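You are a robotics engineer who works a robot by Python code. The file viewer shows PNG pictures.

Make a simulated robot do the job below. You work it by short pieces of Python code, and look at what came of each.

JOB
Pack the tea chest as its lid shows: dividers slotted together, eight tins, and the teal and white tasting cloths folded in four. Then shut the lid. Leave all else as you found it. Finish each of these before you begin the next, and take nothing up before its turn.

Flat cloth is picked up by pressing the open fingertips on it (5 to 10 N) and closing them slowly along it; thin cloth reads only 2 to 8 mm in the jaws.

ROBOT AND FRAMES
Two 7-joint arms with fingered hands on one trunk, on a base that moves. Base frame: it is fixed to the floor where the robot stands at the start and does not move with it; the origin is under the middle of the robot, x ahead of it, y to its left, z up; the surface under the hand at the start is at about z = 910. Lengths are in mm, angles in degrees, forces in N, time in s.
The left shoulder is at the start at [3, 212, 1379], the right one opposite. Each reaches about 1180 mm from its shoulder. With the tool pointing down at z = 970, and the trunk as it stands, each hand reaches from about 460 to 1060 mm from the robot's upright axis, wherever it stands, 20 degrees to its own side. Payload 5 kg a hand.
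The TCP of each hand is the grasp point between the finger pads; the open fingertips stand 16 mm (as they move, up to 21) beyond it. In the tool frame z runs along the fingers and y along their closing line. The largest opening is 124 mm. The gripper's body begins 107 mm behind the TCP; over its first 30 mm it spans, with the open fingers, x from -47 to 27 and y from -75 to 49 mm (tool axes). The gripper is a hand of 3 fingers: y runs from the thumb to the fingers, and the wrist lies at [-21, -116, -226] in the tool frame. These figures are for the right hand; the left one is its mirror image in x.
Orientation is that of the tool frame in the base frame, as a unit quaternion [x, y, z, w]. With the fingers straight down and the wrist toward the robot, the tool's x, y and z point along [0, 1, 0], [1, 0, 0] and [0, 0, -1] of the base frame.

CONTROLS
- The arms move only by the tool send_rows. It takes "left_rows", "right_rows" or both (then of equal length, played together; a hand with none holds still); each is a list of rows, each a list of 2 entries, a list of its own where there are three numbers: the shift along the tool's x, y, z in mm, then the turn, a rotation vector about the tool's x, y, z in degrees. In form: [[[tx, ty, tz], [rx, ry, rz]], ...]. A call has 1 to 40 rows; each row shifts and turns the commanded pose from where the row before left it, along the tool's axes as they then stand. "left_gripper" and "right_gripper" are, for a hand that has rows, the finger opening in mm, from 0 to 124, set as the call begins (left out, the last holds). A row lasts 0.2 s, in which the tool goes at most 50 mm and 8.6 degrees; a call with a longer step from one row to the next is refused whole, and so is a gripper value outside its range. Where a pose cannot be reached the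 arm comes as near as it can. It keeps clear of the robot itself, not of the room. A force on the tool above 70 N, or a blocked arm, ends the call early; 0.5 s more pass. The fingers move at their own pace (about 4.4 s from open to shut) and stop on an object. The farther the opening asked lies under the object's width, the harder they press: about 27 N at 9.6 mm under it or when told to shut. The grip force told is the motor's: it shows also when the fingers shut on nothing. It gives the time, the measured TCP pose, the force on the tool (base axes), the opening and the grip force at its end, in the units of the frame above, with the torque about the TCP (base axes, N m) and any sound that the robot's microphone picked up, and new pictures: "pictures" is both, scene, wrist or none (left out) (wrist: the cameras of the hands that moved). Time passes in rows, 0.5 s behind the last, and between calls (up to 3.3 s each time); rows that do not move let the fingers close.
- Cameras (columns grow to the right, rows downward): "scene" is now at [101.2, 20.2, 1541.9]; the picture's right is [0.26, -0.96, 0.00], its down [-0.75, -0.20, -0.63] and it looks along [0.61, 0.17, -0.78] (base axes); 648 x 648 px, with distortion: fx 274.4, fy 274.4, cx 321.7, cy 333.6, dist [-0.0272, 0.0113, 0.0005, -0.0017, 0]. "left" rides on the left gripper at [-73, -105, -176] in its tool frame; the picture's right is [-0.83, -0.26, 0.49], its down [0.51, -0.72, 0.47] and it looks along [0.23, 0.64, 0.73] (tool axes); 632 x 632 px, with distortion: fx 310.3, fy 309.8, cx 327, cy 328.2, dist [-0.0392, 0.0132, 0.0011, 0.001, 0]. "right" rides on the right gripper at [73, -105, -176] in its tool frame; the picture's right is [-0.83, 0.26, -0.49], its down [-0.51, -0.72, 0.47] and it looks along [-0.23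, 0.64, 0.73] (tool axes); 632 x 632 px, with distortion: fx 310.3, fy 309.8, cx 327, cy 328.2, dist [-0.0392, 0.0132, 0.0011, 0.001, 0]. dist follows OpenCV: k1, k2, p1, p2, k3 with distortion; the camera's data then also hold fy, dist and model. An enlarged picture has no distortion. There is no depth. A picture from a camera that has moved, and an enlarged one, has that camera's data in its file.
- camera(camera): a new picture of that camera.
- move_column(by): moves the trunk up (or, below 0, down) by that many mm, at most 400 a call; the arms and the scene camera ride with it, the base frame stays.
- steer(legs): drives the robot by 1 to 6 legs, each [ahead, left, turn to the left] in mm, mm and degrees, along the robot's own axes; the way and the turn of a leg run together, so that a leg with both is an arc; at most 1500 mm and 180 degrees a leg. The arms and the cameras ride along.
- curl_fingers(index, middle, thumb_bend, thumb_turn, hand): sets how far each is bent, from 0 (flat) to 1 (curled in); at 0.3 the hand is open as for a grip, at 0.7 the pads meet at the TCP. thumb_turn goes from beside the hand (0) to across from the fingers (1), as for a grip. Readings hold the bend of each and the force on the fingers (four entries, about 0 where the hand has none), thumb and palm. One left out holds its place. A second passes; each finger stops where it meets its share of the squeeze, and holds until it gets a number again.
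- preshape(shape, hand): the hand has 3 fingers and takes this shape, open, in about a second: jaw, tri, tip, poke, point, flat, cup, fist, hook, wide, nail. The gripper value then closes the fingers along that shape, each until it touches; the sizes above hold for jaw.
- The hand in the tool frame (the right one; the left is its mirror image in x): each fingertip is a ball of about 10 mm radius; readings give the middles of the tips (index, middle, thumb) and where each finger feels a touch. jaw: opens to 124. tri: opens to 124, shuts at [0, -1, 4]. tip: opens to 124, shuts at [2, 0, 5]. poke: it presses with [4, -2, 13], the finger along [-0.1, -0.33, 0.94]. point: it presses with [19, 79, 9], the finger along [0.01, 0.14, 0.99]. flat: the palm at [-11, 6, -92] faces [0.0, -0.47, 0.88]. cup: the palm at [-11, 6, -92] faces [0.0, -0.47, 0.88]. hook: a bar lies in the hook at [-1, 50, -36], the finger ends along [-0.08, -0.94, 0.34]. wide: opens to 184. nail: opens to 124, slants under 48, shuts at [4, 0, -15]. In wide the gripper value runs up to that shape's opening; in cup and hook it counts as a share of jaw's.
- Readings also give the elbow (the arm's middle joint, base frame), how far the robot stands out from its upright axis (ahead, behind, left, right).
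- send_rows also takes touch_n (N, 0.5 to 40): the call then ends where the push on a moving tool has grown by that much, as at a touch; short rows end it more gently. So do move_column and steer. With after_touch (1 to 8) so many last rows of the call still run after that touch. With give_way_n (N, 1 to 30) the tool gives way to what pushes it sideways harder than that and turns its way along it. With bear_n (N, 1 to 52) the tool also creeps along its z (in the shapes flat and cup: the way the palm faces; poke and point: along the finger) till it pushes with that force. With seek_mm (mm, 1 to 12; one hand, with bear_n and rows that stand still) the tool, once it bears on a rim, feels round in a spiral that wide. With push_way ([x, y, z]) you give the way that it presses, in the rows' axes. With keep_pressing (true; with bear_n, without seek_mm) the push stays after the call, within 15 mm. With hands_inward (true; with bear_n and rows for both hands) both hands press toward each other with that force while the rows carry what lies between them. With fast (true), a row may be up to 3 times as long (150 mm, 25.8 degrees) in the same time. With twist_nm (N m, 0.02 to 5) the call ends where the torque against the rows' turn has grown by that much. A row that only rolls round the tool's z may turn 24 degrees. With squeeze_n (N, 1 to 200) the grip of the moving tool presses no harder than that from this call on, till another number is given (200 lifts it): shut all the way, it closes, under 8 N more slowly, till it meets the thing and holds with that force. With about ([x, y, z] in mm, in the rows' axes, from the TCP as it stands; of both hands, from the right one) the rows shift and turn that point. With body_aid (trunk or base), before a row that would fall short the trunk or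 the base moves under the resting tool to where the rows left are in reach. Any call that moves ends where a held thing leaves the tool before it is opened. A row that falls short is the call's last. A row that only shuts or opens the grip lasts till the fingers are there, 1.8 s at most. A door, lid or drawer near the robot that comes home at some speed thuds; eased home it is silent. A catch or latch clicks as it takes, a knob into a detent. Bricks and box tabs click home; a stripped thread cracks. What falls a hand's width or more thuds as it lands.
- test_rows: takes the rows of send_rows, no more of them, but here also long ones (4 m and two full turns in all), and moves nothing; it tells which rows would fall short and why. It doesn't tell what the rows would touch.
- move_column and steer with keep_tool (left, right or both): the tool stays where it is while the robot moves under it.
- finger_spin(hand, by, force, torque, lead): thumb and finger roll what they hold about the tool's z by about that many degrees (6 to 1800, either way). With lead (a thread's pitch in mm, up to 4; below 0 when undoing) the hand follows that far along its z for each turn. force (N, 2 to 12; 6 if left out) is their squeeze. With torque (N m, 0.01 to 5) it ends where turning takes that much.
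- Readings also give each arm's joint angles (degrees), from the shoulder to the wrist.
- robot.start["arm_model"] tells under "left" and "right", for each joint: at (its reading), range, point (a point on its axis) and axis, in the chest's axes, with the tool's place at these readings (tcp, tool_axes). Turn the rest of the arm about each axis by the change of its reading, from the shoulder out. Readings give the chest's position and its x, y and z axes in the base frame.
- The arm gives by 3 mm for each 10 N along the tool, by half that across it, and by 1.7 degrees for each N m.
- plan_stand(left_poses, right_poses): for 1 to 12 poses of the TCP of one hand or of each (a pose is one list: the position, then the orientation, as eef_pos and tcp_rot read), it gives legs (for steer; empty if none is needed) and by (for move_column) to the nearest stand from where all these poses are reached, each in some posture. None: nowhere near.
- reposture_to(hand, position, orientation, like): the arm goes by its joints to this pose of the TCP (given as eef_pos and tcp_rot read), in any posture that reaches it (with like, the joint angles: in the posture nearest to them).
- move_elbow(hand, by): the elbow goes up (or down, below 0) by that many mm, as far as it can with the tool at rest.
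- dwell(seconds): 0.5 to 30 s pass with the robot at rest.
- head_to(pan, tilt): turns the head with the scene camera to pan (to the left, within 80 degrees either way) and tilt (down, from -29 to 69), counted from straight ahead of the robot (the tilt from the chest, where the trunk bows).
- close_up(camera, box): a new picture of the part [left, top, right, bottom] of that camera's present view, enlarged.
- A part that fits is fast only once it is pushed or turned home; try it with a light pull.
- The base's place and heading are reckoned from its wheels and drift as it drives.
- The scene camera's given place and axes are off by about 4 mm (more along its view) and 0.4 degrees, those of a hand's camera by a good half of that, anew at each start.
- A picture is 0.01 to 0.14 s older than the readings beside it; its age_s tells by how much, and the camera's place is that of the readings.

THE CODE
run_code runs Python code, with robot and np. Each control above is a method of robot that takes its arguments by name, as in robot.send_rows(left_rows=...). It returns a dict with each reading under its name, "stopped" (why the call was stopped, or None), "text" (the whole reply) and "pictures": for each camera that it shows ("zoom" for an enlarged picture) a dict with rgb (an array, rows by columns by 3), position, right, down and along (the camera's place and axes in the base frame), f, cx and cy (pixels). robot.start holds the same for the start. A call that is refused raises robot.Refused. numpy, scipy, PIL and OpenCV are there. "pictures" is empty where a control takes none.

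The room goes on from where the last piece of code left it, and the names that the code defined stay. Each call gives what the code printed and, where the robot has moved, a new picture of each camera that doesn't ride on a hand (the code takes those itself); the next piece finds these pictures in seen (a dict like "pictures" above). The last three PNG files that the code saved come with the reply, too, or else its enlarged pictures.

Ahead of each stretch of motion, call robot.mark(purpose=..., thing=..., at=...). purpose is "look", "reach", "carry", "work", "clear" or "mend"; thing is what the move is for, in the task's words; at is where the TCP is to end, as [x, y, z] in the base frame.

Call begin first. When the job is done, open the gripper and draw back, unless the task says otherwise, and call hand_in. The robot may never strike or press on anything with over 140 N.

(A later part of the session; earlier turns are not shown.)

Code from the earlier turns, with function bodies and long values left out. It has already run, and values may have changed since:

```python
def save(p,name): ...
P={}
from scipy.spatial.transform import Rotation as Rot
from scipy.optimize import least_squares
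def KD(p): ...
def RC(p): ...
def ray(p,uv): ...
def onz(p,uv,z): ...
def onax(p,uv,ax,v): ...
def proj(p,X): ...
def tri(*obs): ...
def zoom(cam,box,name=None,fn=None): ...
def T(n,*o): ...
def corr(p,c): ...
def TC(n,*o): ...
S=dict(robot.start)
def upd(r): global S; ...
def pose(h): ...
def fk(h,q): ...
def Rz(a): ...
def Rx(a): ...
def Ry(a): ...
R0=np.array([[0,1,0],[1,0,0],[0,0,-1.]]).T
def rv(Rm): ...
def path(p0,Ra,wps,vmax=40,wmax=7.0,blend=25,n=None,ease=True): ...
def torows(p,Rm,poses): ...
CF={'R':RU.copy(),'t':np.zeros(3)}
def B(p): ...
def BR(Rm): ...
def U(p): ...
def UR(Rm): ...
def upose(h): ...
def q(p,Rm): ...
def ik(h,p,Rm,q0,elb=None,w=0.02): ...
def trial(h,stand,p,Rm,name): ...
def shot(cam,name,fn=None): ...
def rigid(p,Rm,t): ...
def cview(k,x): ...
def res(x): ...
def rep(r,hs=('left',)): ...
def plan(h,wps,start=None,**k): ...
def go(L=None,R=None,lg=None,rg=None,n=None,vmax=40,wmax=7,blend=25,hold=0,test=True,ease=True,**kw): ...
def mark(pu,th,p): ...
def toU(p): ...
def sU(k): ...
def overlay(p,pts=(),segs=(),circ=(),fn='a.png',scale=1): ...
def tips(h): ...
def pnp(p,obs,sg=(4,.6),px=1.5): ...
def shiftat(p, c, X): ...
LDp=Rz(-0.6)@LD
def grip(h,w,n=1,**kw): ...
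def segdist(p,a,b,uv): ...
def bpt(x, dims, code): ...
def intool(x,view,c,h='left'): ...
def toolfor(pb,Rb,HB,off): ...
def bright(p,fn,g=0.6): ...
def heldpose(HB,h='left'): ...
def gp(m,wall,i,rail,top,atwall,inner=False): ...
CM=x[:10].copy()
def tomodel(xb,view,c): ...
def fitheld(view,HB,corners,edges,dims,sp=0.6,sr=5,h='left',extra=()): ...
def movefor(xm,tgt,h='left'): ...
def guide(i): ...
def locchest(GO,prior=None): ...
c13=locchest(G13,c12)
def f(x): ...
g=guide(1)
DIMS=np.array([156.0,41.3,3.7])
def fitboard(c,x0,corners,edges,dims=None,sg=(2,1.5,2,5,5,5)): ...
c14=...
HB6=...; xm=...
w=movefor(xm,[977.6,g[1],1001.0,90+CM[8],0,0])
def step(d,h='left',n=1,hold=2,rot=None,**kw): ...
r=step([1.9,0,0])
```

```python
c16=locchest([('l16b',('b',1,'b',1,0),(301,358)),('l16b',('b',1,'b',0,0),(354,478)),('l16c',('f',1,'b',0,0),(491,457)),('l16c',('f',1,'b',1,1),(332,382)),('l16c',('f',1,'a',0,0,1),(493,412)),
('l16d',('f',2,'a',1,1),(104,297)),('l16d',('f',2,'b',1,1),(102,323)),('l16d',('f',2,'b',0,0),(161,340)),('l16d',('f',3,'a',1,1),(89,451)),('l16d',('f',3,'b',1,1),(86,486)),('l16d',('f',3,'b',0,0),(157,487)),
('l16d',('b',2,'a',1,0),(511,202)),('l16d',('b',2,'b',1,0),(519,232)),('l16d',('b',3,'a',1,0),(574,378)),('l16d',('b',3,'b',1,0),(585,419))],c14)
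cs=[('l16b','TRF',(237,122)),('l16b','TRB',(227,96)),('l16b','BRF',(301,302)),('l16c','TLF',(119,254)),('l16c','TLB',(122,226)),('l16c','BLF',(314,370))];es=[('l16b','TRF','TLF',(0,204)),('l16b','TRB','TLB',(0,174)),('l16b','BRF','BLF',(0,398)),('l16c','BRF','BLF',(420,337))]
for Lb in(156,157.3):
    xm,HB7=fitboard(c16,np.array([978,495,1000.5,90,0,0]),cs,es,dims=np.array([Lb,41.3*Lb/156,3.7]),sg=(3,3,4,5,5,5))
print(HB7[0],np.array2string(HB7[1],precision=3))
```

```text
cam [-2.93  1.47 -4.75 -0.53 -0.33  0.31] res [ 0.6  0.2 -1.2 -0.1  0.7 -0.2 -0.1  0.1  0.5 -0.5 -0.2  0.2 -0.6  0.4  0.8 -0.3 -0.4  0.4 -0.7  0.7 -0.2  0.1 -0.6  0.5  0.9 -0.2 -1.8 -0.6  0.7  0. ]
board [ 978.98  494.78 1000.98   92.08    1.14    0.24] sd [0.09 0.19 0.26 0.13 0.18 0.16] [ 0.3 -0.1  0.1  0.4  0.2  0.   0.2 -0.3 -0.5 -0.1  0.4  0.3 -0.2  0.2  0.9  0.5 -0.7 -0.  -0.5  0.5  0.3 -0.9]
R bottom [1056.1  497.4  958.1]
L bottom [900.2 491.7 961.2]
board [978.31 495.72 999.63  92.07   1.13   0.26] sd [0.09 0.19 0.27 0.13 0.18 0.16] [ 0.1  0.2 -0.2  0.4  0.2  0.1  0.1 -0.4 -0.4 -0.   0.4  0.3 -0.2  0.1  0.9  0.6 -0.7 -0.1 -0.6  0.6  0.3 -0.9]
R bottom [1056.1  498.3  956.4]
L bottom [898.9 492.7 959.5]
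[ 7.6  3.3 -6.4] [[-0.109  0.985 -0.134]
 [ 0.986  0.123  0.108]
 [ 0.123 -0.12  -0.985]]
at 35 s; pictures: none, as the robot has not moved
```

```python
DIMS=np.array([156.7,41.5,3.7])
xm,HB7=fitboard(c16,np.array([978,495,1000.5,90,0,0]),cs,es,sg=(3,3,4,5,5,5))
bc=(bpt(xm,DIMS,'BRF')+bpt(xm,DIMS,'BLB'))/2;print(bc)
w=movefor(xm,[bc[0]+.1,g[1],998.5,90+CM[8],0,0]);print(w[0],Rot.from_matrix(w[1]@R0.T).as_euler('ZXY',degrees=True))
go(L=[w],n=3,hold=2)
bright(zoom('left',[380,335,490,445],'l17b'),'a.png');bright(zoom('left',[195,385,300,490],'l17c'),'b.png');bright(zoom('left',[195,400,510,632],'l17d'),'c.png')
```

```text
board [ 978.62  495.29 1000.25   92.08    1.14    0.24] sd [0.09 0.19 0.27 0.13 0.18 0.16] [ 0.2  0.1 -0.1  0.4  0.2  0.   0.2 -0.3 -0.5 -0.1  0.4  0.3 -0.2  0.2  0.9  0.6 -0.7 -0.  -0.6  0.6  0.3 -0.9]
R bottom [1056.1  497.9  957.2]
L bottom [899.5 492.2 960.3]
[977.8 495.1 958.8]
[988.8 494.1 998.5] [95.7 -7.4 -6.8]
left U [989.5 494.2 999.1] eul(z,x,y) [95.97 -7.64 -6.6 ] F [-0.1  0.   0.2] Tq [-0.05 -0.   -0.02] gap 0.7 gf 16.0 elb [ 550.5  240.1 1059.9] q [ 49  16  -1  72 -29 -96  74]
stopped: None | ["left joints allow a turn about the tool's z of: [190.0, -70.0]"]
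at 36 s; pictures: scene, a.png, b.png, c.png
```

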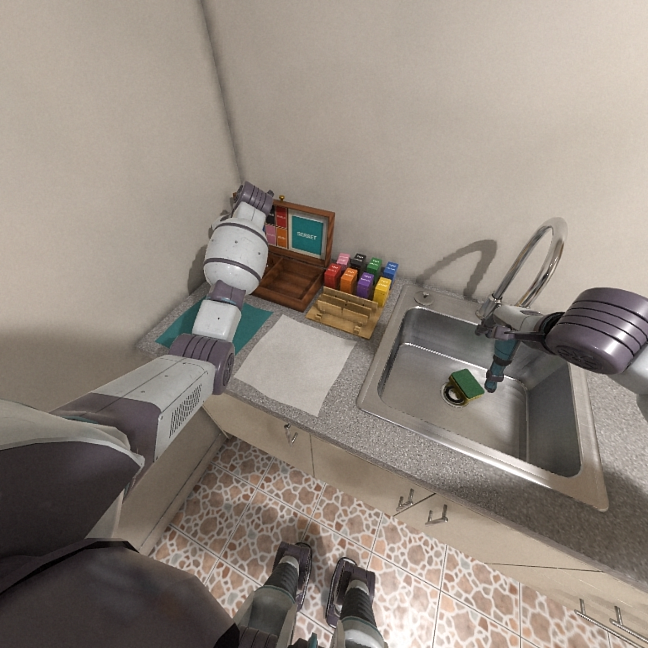

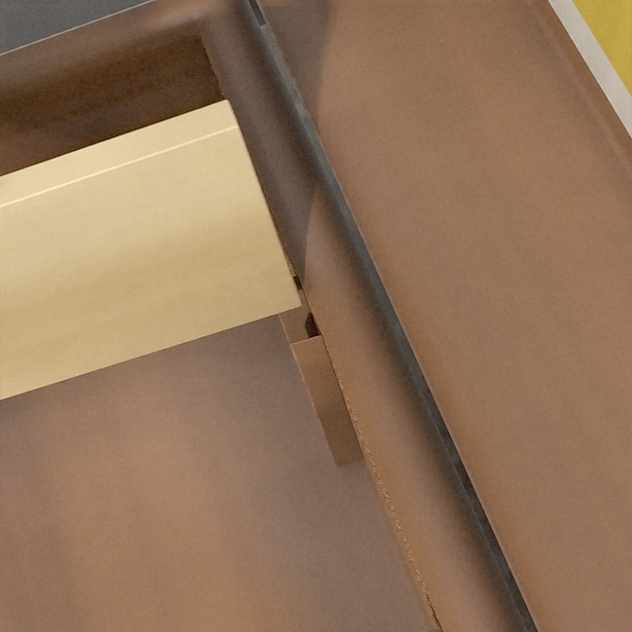

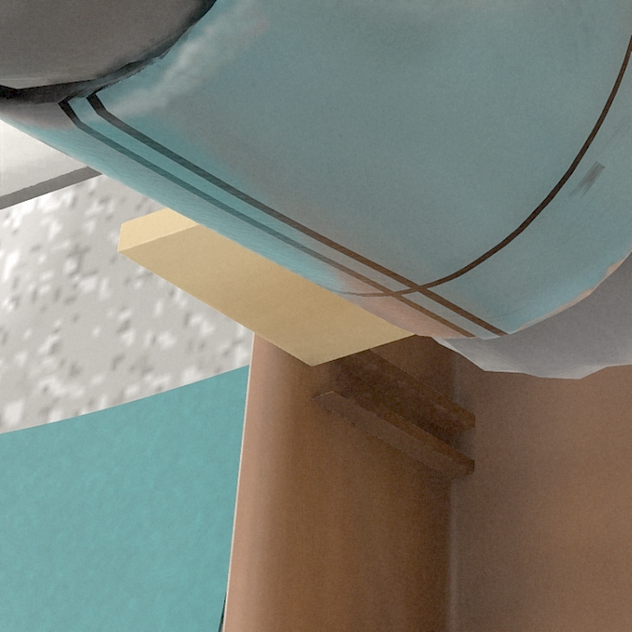

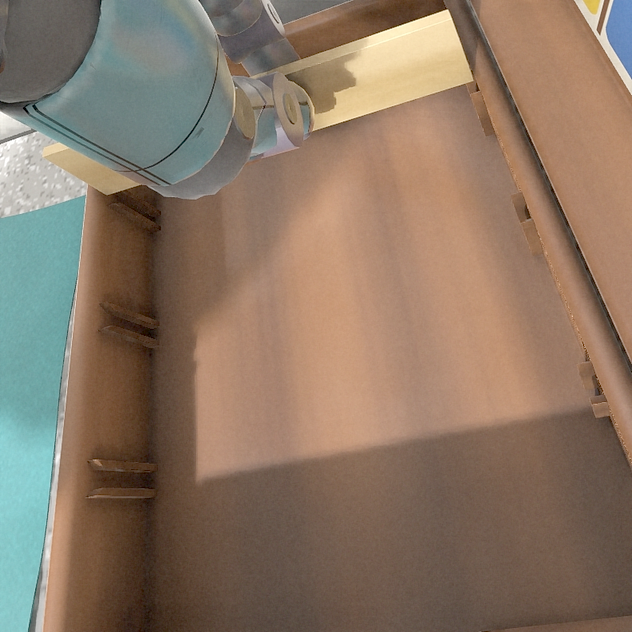

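```python
r=step([-.2,0,-9],n=3,hold=2,touch_n=3)
bright(zoom('left',[380,335,490,445],'l18b'),'a.png');bright(zoom('left',[195,385,300,490],'l18c'),'b.png')
```

```text
left U [988.9 493.6 989.8] eul(z,x,y) [95.97 -7.64 -6.6 ] F [ 1.  -0.4  0.6] Tq [-0.03  0.06  0.02] gap 0.7 gf 15.8 elb [ 548.6  238.8 1057.1] q [ 48  16  -1  71 -29 -96  74]
stopped: None | ["left joints allow a turn about the tool's z of: [190.0, -70.0]"]
at 37 s; pictures: scene, a.png, b.png
```

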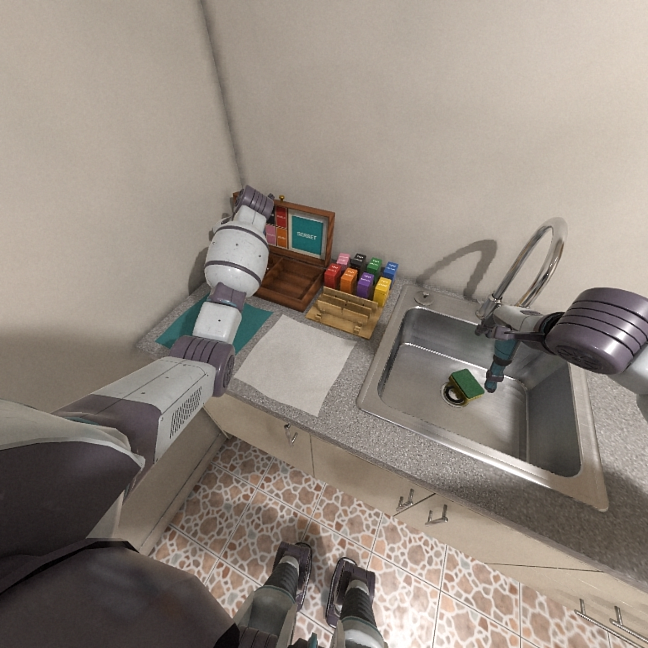

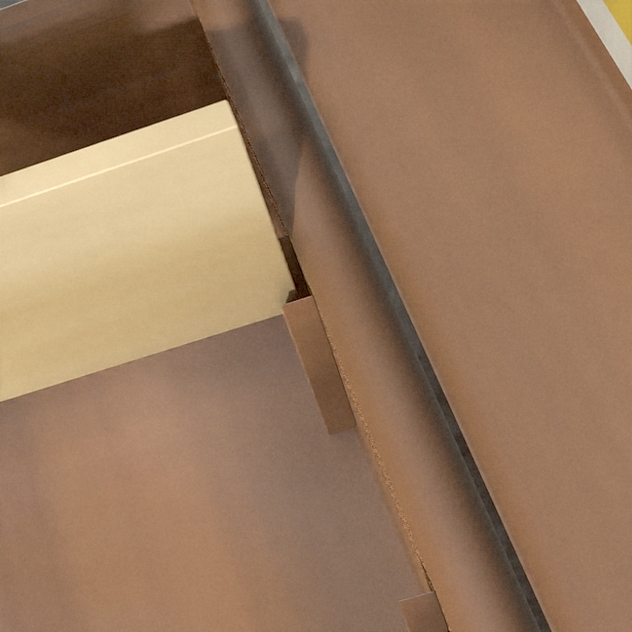

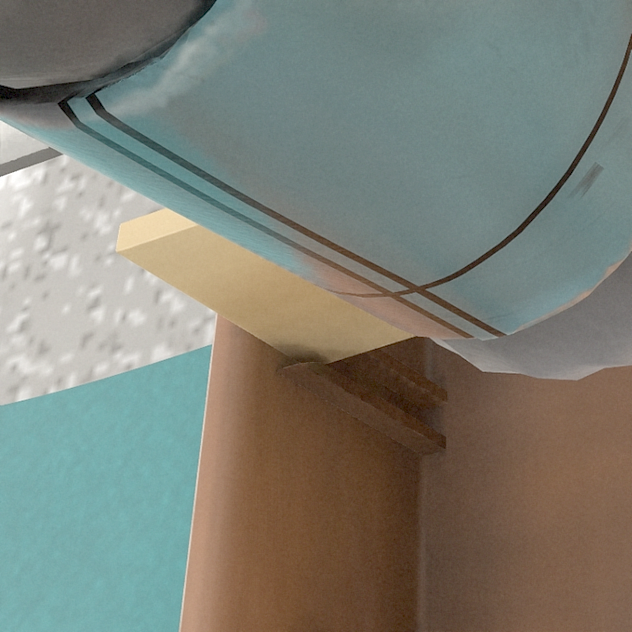

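```python
p,Rm=upose('left')
r=step([.6,.3,-14],n=4,hold=2,touch_n=4)
F=CF['R']@np.array(S['left_force'])
if r['stopped'] is None:
    r=step([np.clip(F[0]*.5,-.7,.7),0,-21],n=7,hold=2,touch_n=5)
bright(zoom('left',[380,335,490,445],'l19b'),'a.png');bright(zoom('left',[195,300,510,615],'l19d'),'b.png')
```

```text
left U [989.3 493.9 975.6] eul(z,x,y) [95.97 -7.64 -6.6 ] F [ 0.1 -0.6  0.7] Tq [-0.1   0.05  0.02] gap 0.7 gf 16.2 elb [ 545.9  237.1 1052.8] q [ 48  15  -1  70 -29 -95  75]
stopped: None | ["left joints allow a turn about the tool's z of: [180.0, -70.0]"]
left U [988.8 494.2 959.8] eul(z,x,y) [95.97 -7.64 -6.6 ] F [ 2.1 -1.8  2.4] Tq [-0.09  0.03  0.01] gap 0.7 gf 15.8 elb [ 542.7  234.5 1049. ] q [ 47  15  -1  69 -29 -93  76]
stopped: stopped in row 7 (left hand): the force on the tool changed by as much as was asked; the commanded pose now lies on the row's line, as far along as the tool got | ["left joints allow a turn about the tool's z of: [180.0, -70.0]", "stopped in row 7 (left hand): the force on the tool changed by as much as was asked; the commanded pose now lies on the row's line, as far along as the tool got"]
at 41 s; pictures: scene, a.png, b.png
```

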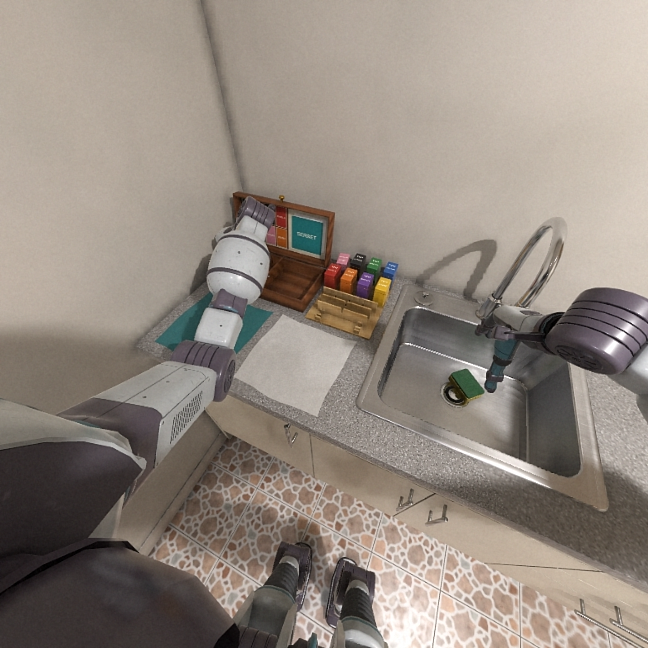

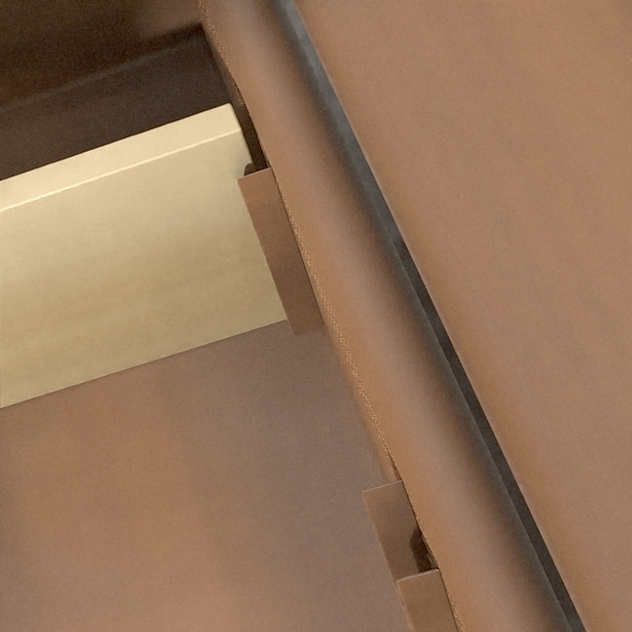

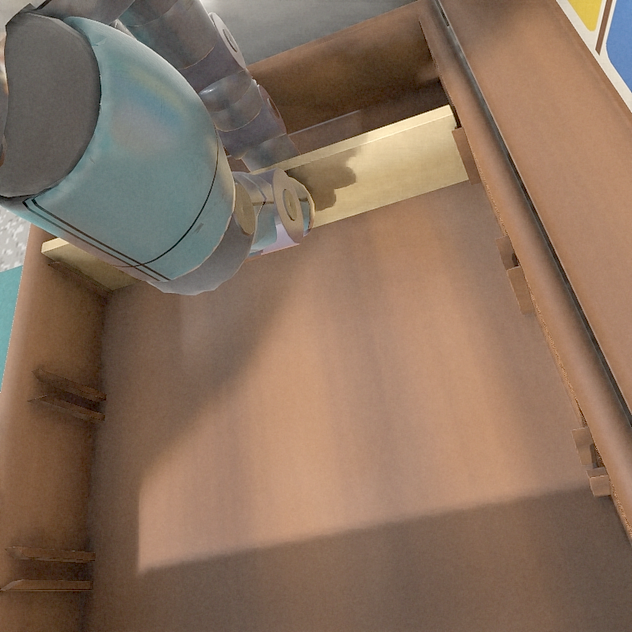

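```python
SEAT1=upose('left')
mark('clear','first short divider',SEAT1[0]+[0,0,50])
r=grip('left',11)
HBe=(HB7[0].copy(),Rot.from_matrix([HB7[1],HB6[1]]).mean().as_matrix())
RCr=Rot.from_rotvec(np.radians([-.5,-.1,.8])).as_matrix()
Rp=RCr.T@HBe[1].T;print(Rot.from_matrix(Rp@R0.T).as_euler('ZXY',degrees=True))
def pickpose(u,v=52.6,z=958.0):
    mid=np.array([-1.0,-.9,4.1])   # middle between the tips, opening 11
    ref=np.array([883.3,52.1,958.2])+LDp@mid
    return ref+[u-880.6,v-52.6,z-958.0]-Rp@mid
g2=pickpose(912.2);print(g2)
p,Rm=upose('left')
mark('reach','second short divider',g2)
go(L=[(p+[0,0,55],Rm),([930,250,1035],Rz(45)@Rp),([g2[0],g2[1]+10,1015],Rp),([g2[0],g2[1],982],Rp)],blend=18,hold=1)
zoom('left',[230,290,450,510],'l20z','a.png');zoom('right',[0,40,150,190],'r20z','b.png');bright(zoom('scene',[205,225,305,325],'s20z'),'c.png',.8)
```

```text
left U [989.4 495.4 959.6] eul(z,x,y) [95.97 -7.64 -6.6 ] F [ 0.4 -0.3  0.4] Tq [-0.03  0.08  0.05] gap 11.3 gf 0.1 elb [ 543.4  234.4 1050.1] q [ 47  15  -1  69 -29 -93  76]
stopped: None | ["left joints allow a turn about the tool's z of: [180.0, -70.0]"]
[[-2.6, 14.9, 5.1], [12.7, -3.6, -61.8], [-0.4, -16.5, 3.3]] [0.1, 0.0, 0.0, 0.1, 0.0, 0.0]
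[ 6.9 -6.6 -6. ]
[914.3  51.6 958.5]
left U [913.4  51.9 980.8] eul(z,x,y) [ 6.64 -6.21 -6.08] F [0.  0.  0.4] Tq [-0.01  0.04 -0.01] gap 11.3 gf 0.1 elb [413.5 192.9 951. ] q [ 27  14 -20 114  11 -85  25]
stopped: None | ["left joints allow a turn about the tool's z of: [230.0, -90.0]"]
at 47 s; pictures: scene, a.png, b.png, c.png
```

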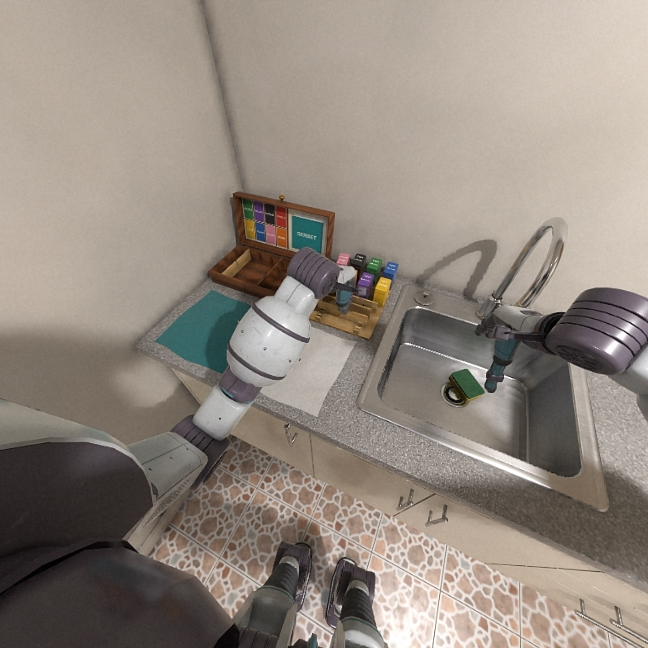

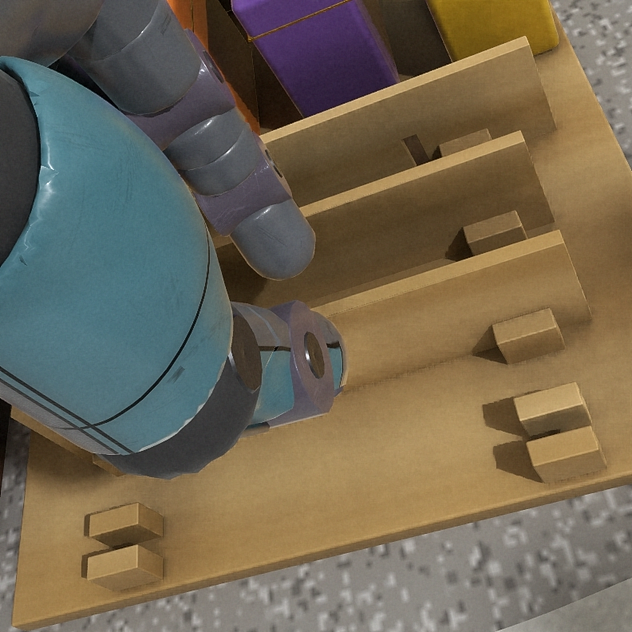

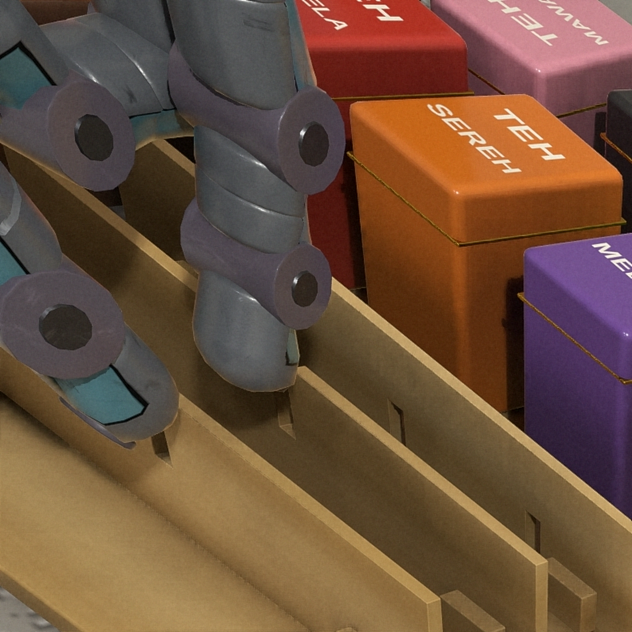

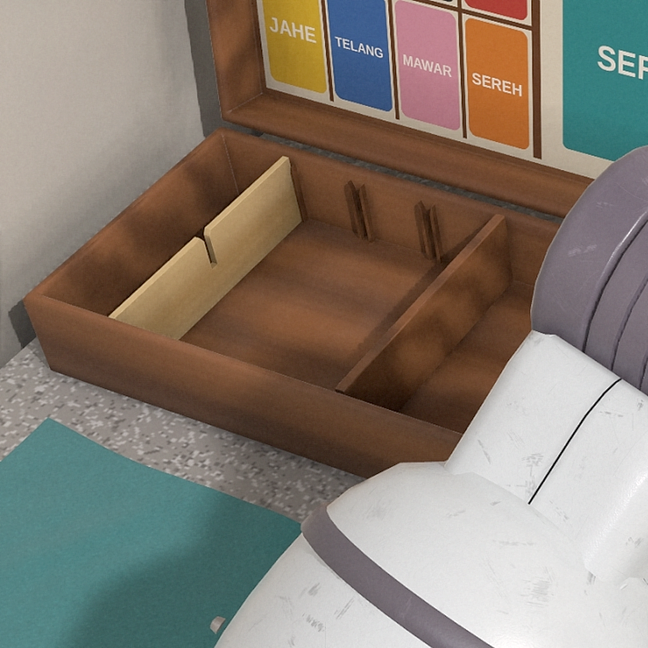

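```python
v=toU(P['l20z'])
for uv in[(563,243),(560,229),(330,316),(325,305),(523,141),(520,131),(527,46),(524,37)]:print(uv,onz(v,uv,964.8))
print(tips('left'))
```

```text
(563, 243) [911.7 -14.7 964.8]
(560, 229) [915.5 -15.2 964.8]
(330, 316) [913.1  44.8 964.8]
(325, 305) [916.6  45.7 964.8]
(523, 141) [943.8 -14.9 964.8]
(520, 131) [947.3 -15.2 964.8]
(527, 46) [974.7 -25.6 964.8]
(524, 37) [978.4 -25.9 964.8]
[array([929. ,  50.7, 977.6]), array([ 900.5,   69.7, 1035.6]), array([897.6,  49.8, 975.8])]
at 47 s; pictures: none, as the robot has not moved
```

```python
go(L=[(g2+[.3,0,-.5],Rp)],n=4,touch_n=6)
r=grip('left',0,squeeze_n=16)
mark('carry','second short divider',[989,448,960])
p,Rm=upose('left')
go(L=[(p+[0,0,70],Rm)],vmax=22,hold=1)
print(S['left_fingertips'])
zoom('left',[380,325,490,435],'l21b','a.png');zoom('left',[195,385,300,490],'l21c','b.png');zoom('scene',[310,266,380,336],'s21z','c.png');zoom('right',[0,70,110,180],'r21z')
```

```text
left U [914.7  50.7 957.3] eul(z,x,y) [ 6.61 -6.78 -6.08] F [ 0.1 -0.1  0.5] Tq [0.02 0.09 0.  ] gap 11.3 gf 0.0 elb [402.1 190.9 946. ] q [ 25  14 -20 113  10 -82  25]
stopped: None | ["left joints allow a turn about the tool's z of: [230.0, -100.0]"]
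left U [914.5  50.8 957.5] eul(z,x,y) [ 6.7  -6.79 -6.08] F [ 0.  -0.3  0.5] Tq [0.04 0.1  0.04] gap 1.2 gf 15.6 elb [402.1 190.9 946. ] q [ 25  14 -20 113  10 -82  25]
stopped: None | ["left joints allow a turn about the tool's z of: [230.0, -100.0]"]
[[-3.1, 8.0, 5.3], [13.1, -3.8, -64.0], [-0.5, -10.8, 2.9]] [13.6, 0.0, 0.0, 0.1, 13.6, 0.1]
left U [ 914.    51.3 1028. ] eul(z,x,y) [ 6.87 -6.93 -5.88] F [ 0.2 -0.2  0.4] Tq [0.03 0.11 0.  ] gap 1.1 gf 15.8 elb [441.2 193.2 962.8] q [ 30  14 -18 116  12 -91  25]
stopped: None | ["left joints allow a turn about the tool's z of: [230.0, -80.0]"]
[[-3.1, 8.0, 5.3], [13.4, -2.8, -69.7], [-0.5, -10.8, 2.9]]
at 51 s; pictures: scene, a.png, b.png, c.png
```

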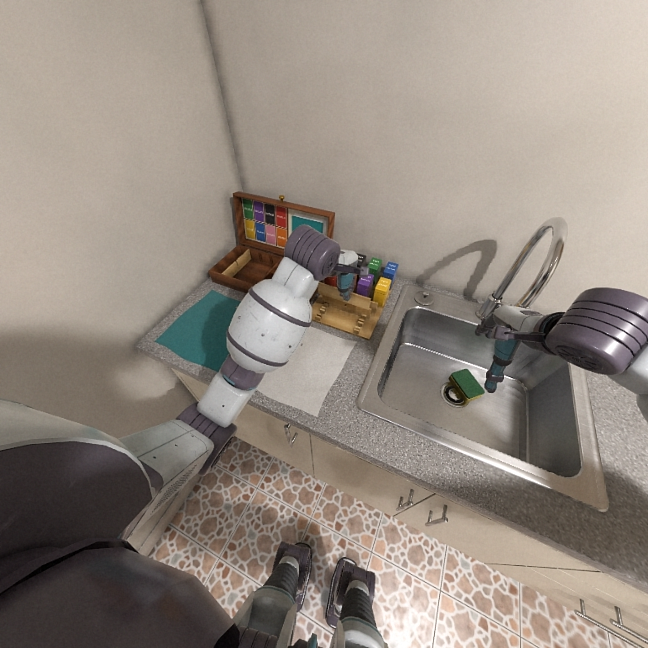

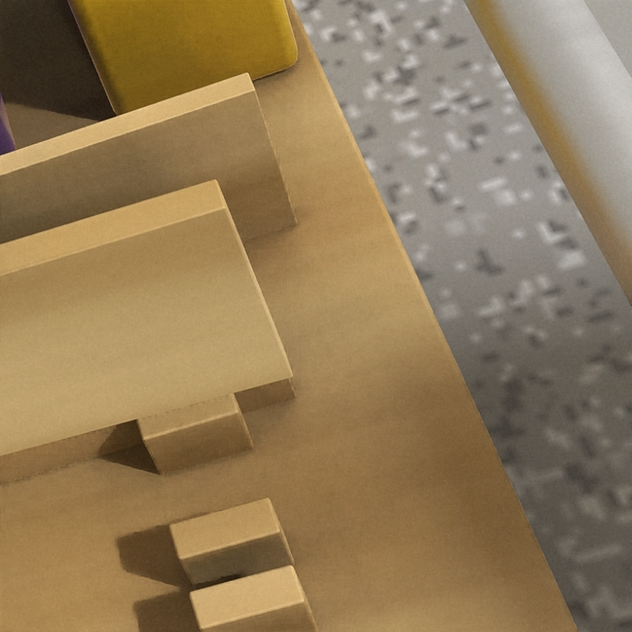

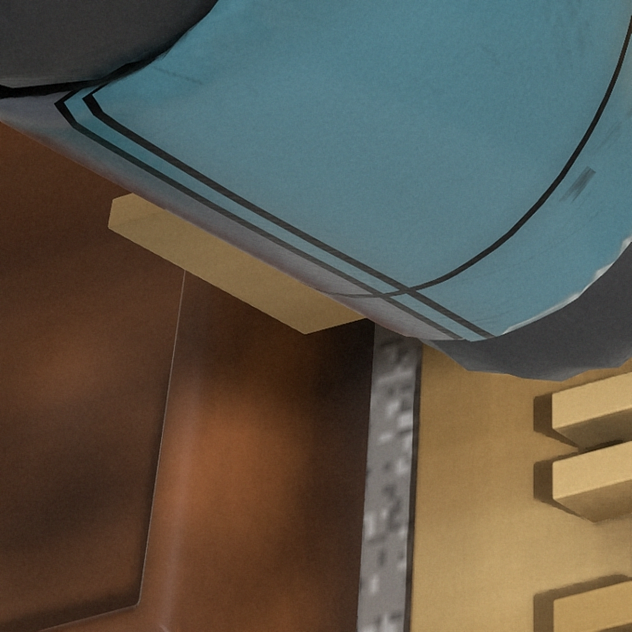

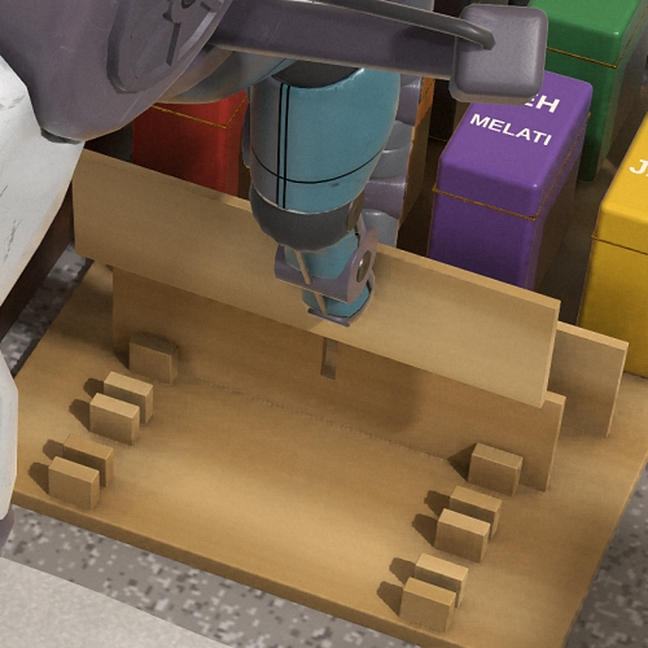

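```python
z6=np.zeros(6)
xt,HBd=fitboard(z6,heldpose(HBe),[('l21b','TRF',(226,207)),('l21b','TRB',(217,180)),('l21b','BRF',(292,376)),('l21c','TLF',(108,227)),('l21c','TLB',(113,199)),('l21c','BLF',(306,334))],[('l21b','TRF','TLF',(0,276)),('l21b','TRB','TLB',(0,245)),('l21b','BRF','BLF',(0,457)),('l21c','BRF','BLF',(368,319))],sg=(3,3,4,5,5,5))
print(HBd[0],np.array2string(HBd[1],precision=3))
p,Rm=upose('left');OFFC=shiftat(toU(P['l16b']),c16,np.array([978,495,980]));RCc=Rot.from_rotvec(np.radians(c16[3:])).as_matrix();print(OFFC)
def toolfor(pb,Rb,HB,off,Rc):
    Rt=Rc.T@Rb@HB[1].T;return np.array(pb,float)-off-Rt@HB[0],Rt
g=guide(2)
w1=toolfor([935,290,1040],Rz(55),HBd,OFFC,RCc);w2=toolfor([972,430,1028],Rz(89.74),HBd,OFFC,RCc);w3=toolfor([977.9,g[1],1007],Rz(89.74),HBd,OFFC,RCc)
print(w3[0],Rot.from_matrix(w3[1]@R0.T).as_euler('ZXY',degrees=True))
go(L=[w1,w2,w3],hold=1)
print(S['left_fingertips'])
bright(zoom('left',[380,325,490,435],'l22b'),'a.png');bright(zoom('left',[195,385,300,490],'l22c'),'b.png');bright(zoom('left',[195,280,510,595],'l22d'),'c.png')
```

```text
board [ 915.23   63.48 1035.48   -2.61    0.11   -1.26] sd [0.19 0.08 0.28 0.12 0.17 0.16] [ 0.   1.3  0.3 -0.4 -0.  -0.3  0.   0.3 -0.2 -0.3  0.6  0.9  0.4  0.3  0.5  0.6 -0.8  0.5 -0.9  0.3 -0.7 -1.1]
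R bottom [912.6 -14.7 993.8]
L bottom [919.7 141.8 994.1]
[11.   3.6 -8.5] [[-0.166  0.979 -0.119]
 [ 0.981  0.176  0.08 ]
 [ 0.099 -0.103 -0.99 ]]
[-2.5 -0.7 -6.3]
[ 992.6  448.2 1005.8] [99.  -6.6 -5.2]
left U [ 993.1  447.9 1007.2] eul(z,x,y) [98.86 -6.59 -5.43] F [-0.3  0.1  0.3] Tq [-0.07 -0.03 -0.04] gap 1.2 gf 15.6 elb [ 564.5  214.5 1060. ] q [  50   12   -2   72  -32 -102   75]
stopped: None | ["left joints allow a turn about the tool's z of: [200.0, -80.0]"]
[[-3.1, 8.0, 5.3], [12.5, -2.7, -71.5], [-0.5, -10.8, 2.9]]
at 55 s; pictures: scene, a.png, b.png, c.png
```

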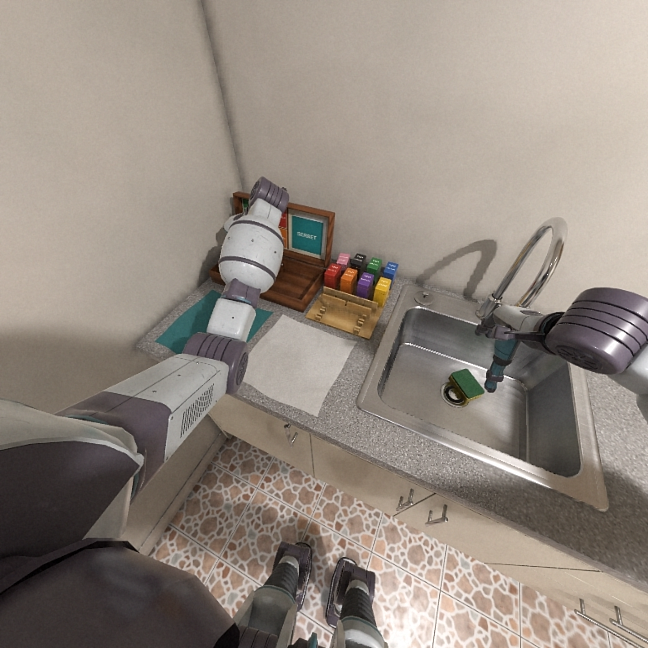

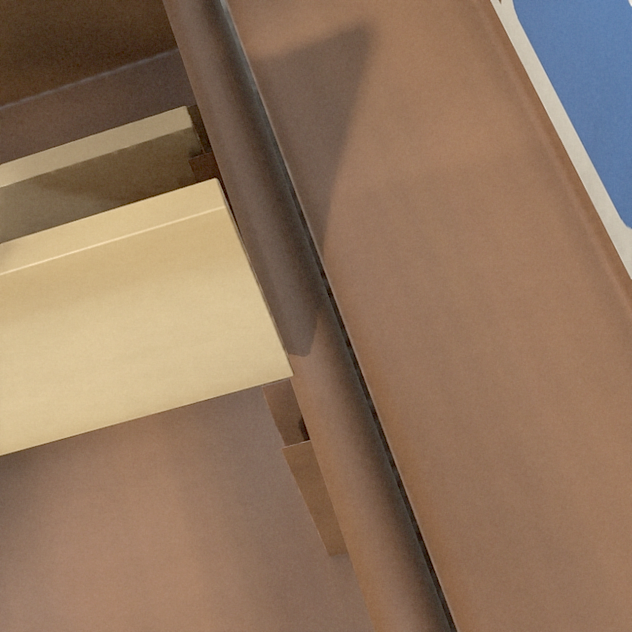

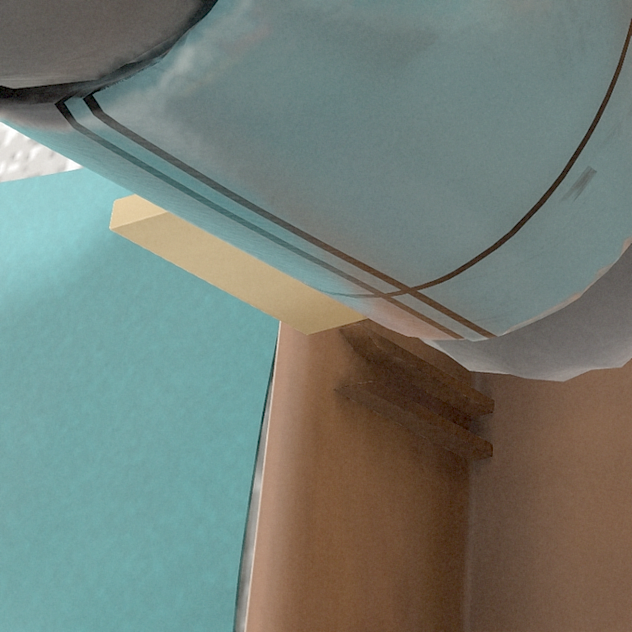

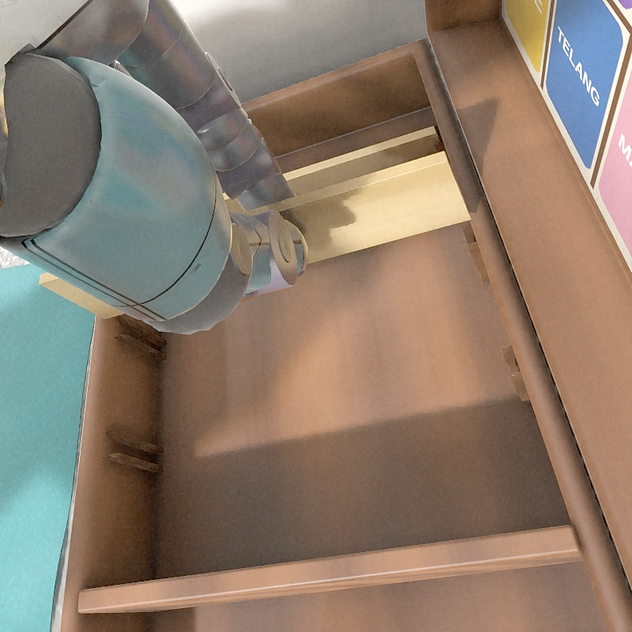

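```python
c22=locchest([('l22b',('b',2,'b',1,0),(282,448)),('l22b',('b',2,'b',0,0),(331,557)),('l22b',('b',1,'b',1,0),(189,158)),('l22c',('f',2,'b',0,0),(491,459)),('l22c',('f',2,'b',1,1),(336,391)),('l22c',('f',2,'a',0,0,1),(493,412)),
('l22d',('f',3,'a',1,1),(107,432)),('l22d',('f',3,'b',1,1),(105,458)),('l22d',('f',3,'b',0,0),(160,473)),
('l22d',('b',3,'a',1,0),(501,348)),('l22d',('b',3,'b',1,0),(510,377))],c16)
xm,HBd=fitboard(c22,np.array([978,448.4,1008,90,0,0]),[('l22b','TRF',(227,206)),('l22b','TRB',(218,178)),('l22b','BRF',(293,375)),('l22c','TLF',(109,228)),('l22c','TLB',(113,201)),('l22c','BLF',(307,335))],[('l22b','TRF','TLF',(0,275)),('l22b','TRB','TLB',(0,244)),('l22b','BRF','BLF',(0,456)),('l22c','BRF','BLF',(368,320))],sg=(3,3,4,5,5,5))
print(guide(2))
```

```text
cam [-2.54  2.23 -5.53 -0.59 -0.1   0.29] res [ 0.5 -0.  -0.2 -0.3 -0.1  0.7  0.3 -0.6 -0.1 -0.4  0.   0.8 -1.1  0.6 -1.4  0.5  1.3 -0.5 -0.1 -0.1  0.1 -0.3]
board [ 979.93  448.82 1007.91   89.74    0.2    -0.39] sd [0.08 0.19 0.29 0.11 0.17 0.16] [ 0.6  0.1 -0.  -0.1  0.  -0.1 -0.1 -0.1 -0.3  0.1  0.7  0.5  0.   0.6  0.9  0.1 -0.9  0.5 -0.7  0.5 -0.3 -1.1]
R bottom [1058.1  448.7  966.1]
L bottom [901.4 449.5 966.7]
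[977.7 448.4 954.6]
at 55 s; pictures: none, as the robot has not moved
```

```python
g=guide(2)
def fit_down(xm,tgt,stages,touch=3):
    """bring a held board to tgt (model), then straight down by stages, nulling the side force"""
    w=movefor(xm,tgt);r=go(L=[w],n=2,hold=2);F0=CF['R']@np.array(S['left_mean force'])
    e=w[0]-upose('left')[0];print('err',e)
    return w,F0,e
w,F0,e=fit_down(xm,[977.95,g[1],1004,89.74,0,0],None)
r=step([e[0]+.2,e[1],-14],n=5,hold=2,touch_n=3)
bright(zoom('left',[380,325,490,435],'l23b'),'a.png');bright(zoom('left',[195,385,300,490],'l23c'),'b.png')
```

```text
left U [ 991.1  447.6 1002.7] eul(z,x,y) [99.36 -6.76 -4.92] F [0.1 0.4 0.4] Tq [-0.12  0.02 -0.01] gap 1.2 gf 15.8 elb [ 563.4  213.8 1058.2] q [  49   12   -2   73  -32 -102   76]
stopped: None | ["left joints allow a turn about the tool's z of: [210.0, -80.0]"]
err [-0.  -0.1  0.6]
left U [991.1 447.5 988.5] eul(z,x,y) [99.36 -6.76 -4.92] F [ 0.1 -0.4  0.4] Tq [-0.09  0.05  0.02] gap 0.0 gf 16.1 elb [ 559.9  211.1 1053.1] q [  48   12   -1   72  -32 -101   76]
stopped: None | ["left joints allow a turn about the tool's z of: [200.0, -80.0]"]
at 58 s; pictures: scene, a.png, b.png
```

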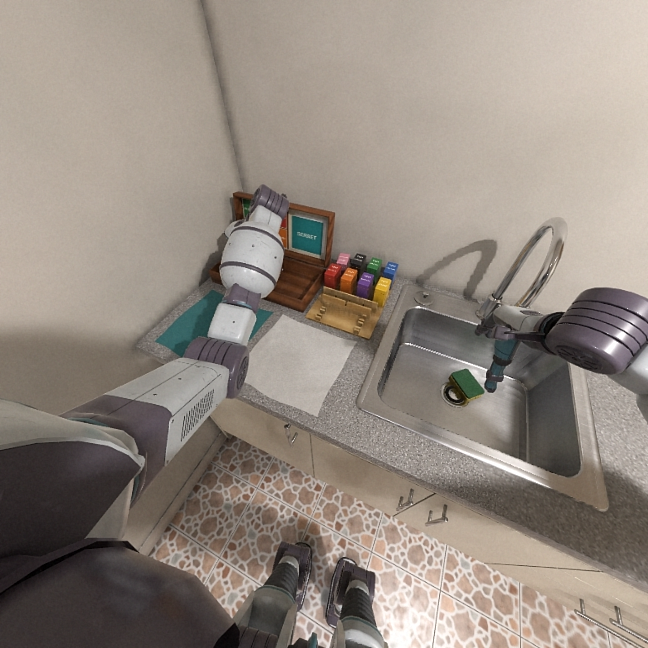

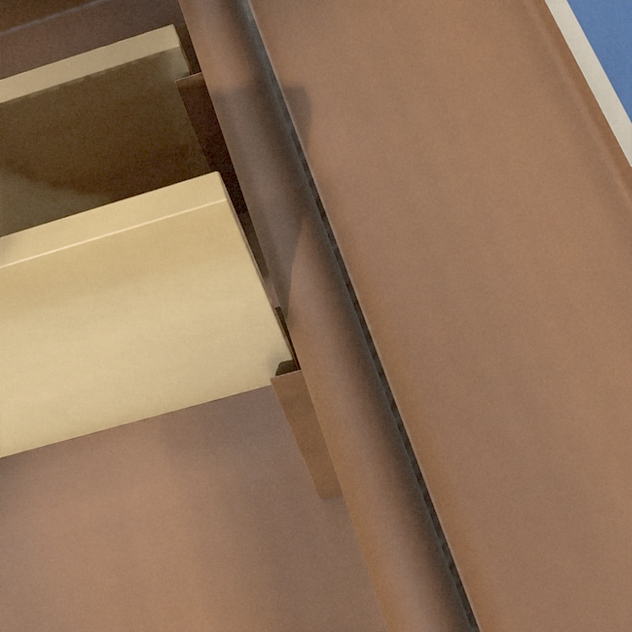

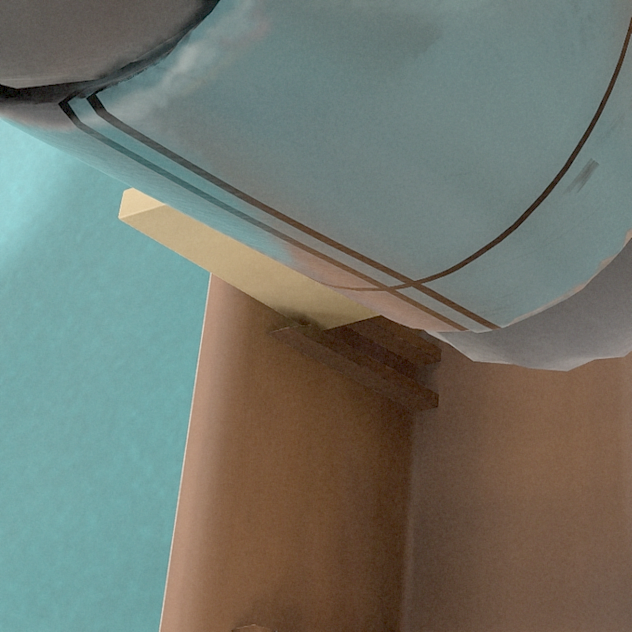

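```python
mark('work','second short divider',upose('left')[0]-[0,0,31])
r=step([.2,0,-35],n=10,hold=2,touch_n=5)
bright(zoom('left',[195,280,510,595],'l24d'),'c.png')
SEAT2=upose('left')
assert SEAT2[0][2]<960.5
mark('clear','second short divider',SEAT2[0]+[0,0,50])
r=grip('left',11)
g3=pickpose(944.3)+[.4,0,-.5];print(g3)
p,Rm=upose('left')
mark('reach','third short divider',g3)
go(L=[(p+[0,0,55],Rm),([945,240,1035],Rz(45)@Rp),([g3[0],g3[1]+10,1018],Rp),([g3[0],g3[1],982],Rp)],blend=18,hold=1)
zoom('left',[230,290,450,510],'l25z','a.png');bright(zoom('scene',[205,225,305,325],'s25z'),'b.png',.8)
```

```text
left U [990.5 446.5 958.9] eul(z,x,y) [99.24 -6.76 -4.92] F [-0.  -0.2  1.3] Tq [-0.03  0.02  0.  ] gap 0.0 gf 16.1 elb [ 552.5  210.6 1044.9] q [ 47  12  -2  70 -31 -99  79]
stopped: stopped in row 11 (left hand): the force on the tool changed by as much as was asked; the commanded pose now lies on the row's line, as far along as the tool got | ["left joints allow a turn about the tool's z of: [200.0, -70.0]", "stopped in row 11 (left hand): the force on the tool changed by as much as was asked; the commanded pose now lies on the row's line, as far along as the tool got"]
left U [991.  446.7 958.7] eul(z,x,y) [99.24 -6.76 -4.92] F [-0.  -0.1  0.6] Tq [-0.06  0.02  0.  ] gap 10.8 gf 0.0 elb [ 552.5  210.6 1046. ] q [ 47  12  -2  70 -31 -99  79]
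stopped: None | ["left joints allow a turn about the tool's z of: [200.0, -70.0]"]
[[-2.9, 14.9, 5.9], [12.5, -4.4, -62.2], [-0.3, -15.9, 2.5]] [0.0, 0.0, 0.1, 0.0, 0.0, 0.0]
[946.8  51.6 958. ]
left U [947.   51.7 981.6] eul(z,x,y) [ 6.95 -6.38 -6.04] F [ 0.1 -0.2  0.3] Tq [0.04 0.05 0.02] gap 10.4 gf 0.1 elb [439.9 186.1 961. ] q [ 30  13 -20 109  11 -84  24]
stopped: None | ["left joints allow a turn about the tool's z of: [220.0, -90.0]"]
at 66 s; pictures: scene, c.png, a.png, b.png
```

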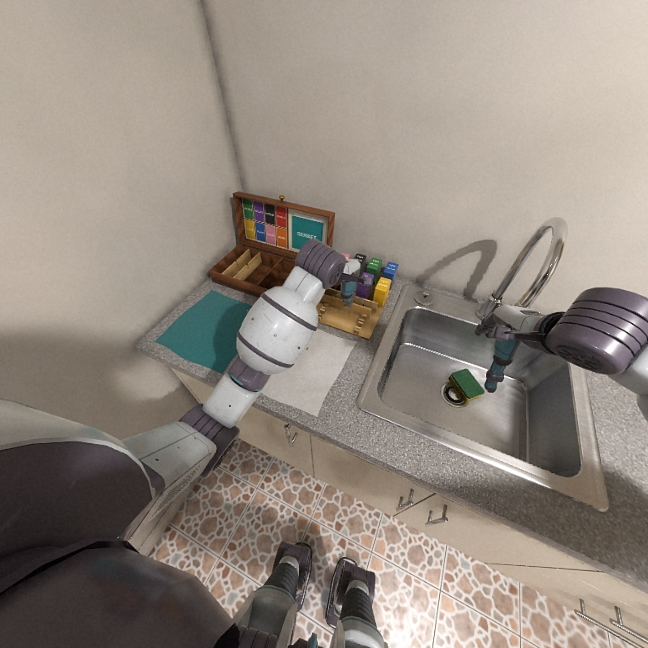

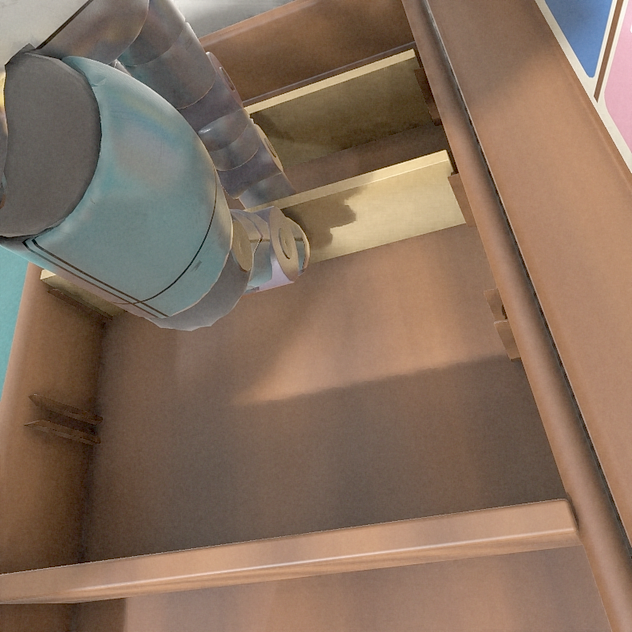

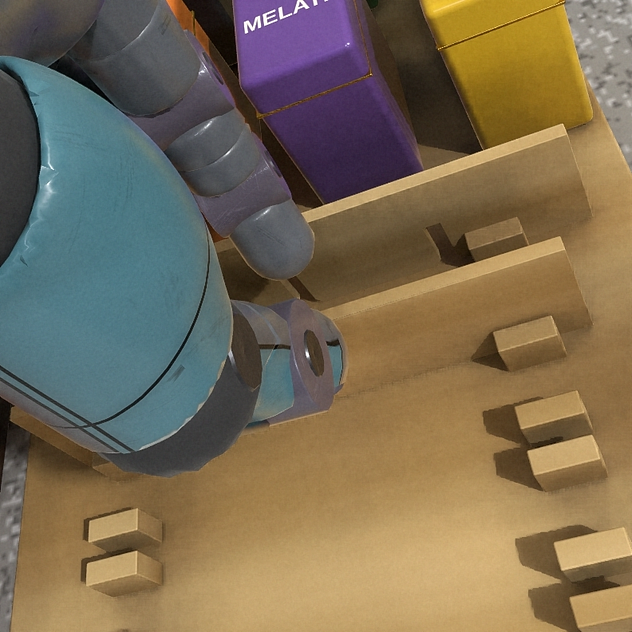

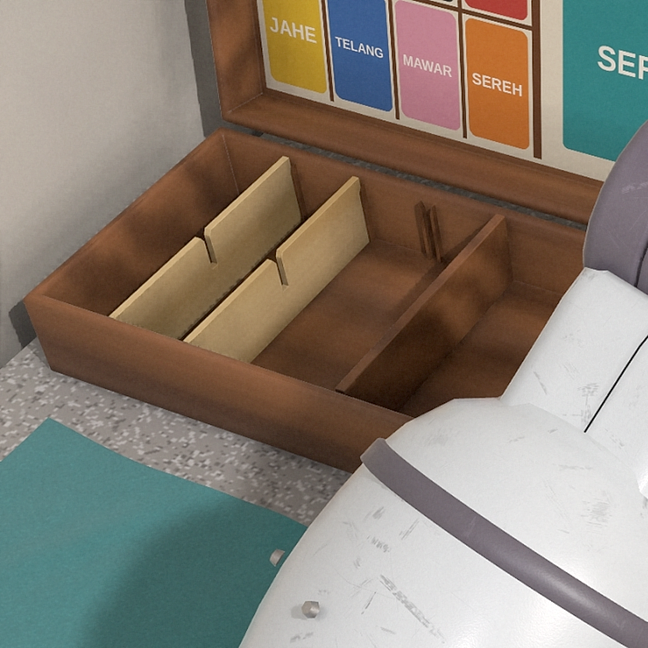

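```python
go(L=[(g3+[0,0,0],Rp)],n=4,touch_n=6)
r=grip('left',0,squeeze_n=16)
mark('carry','third short divider',[991,401,960])
p,Rm=upose('left')
go(L=[(p+[0,0,75],Rm)],vmax=22,hold=1)
print(S['left_fingertips'])
zoom('left',[380,325,490,435],'l26b','a.png');zoom('left',[195,385,300,490],'l26c','b.png')
```

```text
left U [947.   52.2 958.2] eul(z,x,y) [ 6.84 -6.98 -6.21] F [0.3 0.1 0.5] Tq [-0.01  0.09 -0.03] gap 10.4 gf 0.0 elb [427.5 184.3 955.2] q [ 28  13 -20 108  11 -81  24]
stopped: None | ["left joints allow a turn about the tool's z of: [220.0, -100.0]"]
left U [946.7  52.2 958. ] eul(z,x,y) [ 6.84 -6.98 -6.21] F [0.5 0.  0.4] Tq [-0.01  0.07  0.  ] gap 0.0 gf 15.6 elb [427.5 184.3 955.2] q [ 28  13 -20 108  11 -81  24]
stopped: None | ["left joints allow a turn about the tool's z of: [220.0, -100.0]"]
[[-2.8, 9.2, 6.7], [12.7, -4.6, -64.8], [-0.2, -9.4, 3.0]] [15.0, 0.0, 0.0, 0.0, 14.7, 0.0]
left U [ 947.    51.9 1032.6] eul(z,x,y) [ 7.01 -6.98 -6.19] F [0.4 0.  0. ] Tq [ 0.01  0.09 -0.01] gap 0.0 gf 15.9 elb [465.5 186.8 974.1] q [ 33  12 -19 112  12 -89  25]
stopped: None | ["left joints allow a turn about the tool's z of: [220.0, -90.0]"]
[[-6.6, 7.8, 6.3], [11.9, -2.6, -70.8], [-0.2, -9.4, 3.0]]
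at 70 s; pictures: scene, a.png, b.png
```

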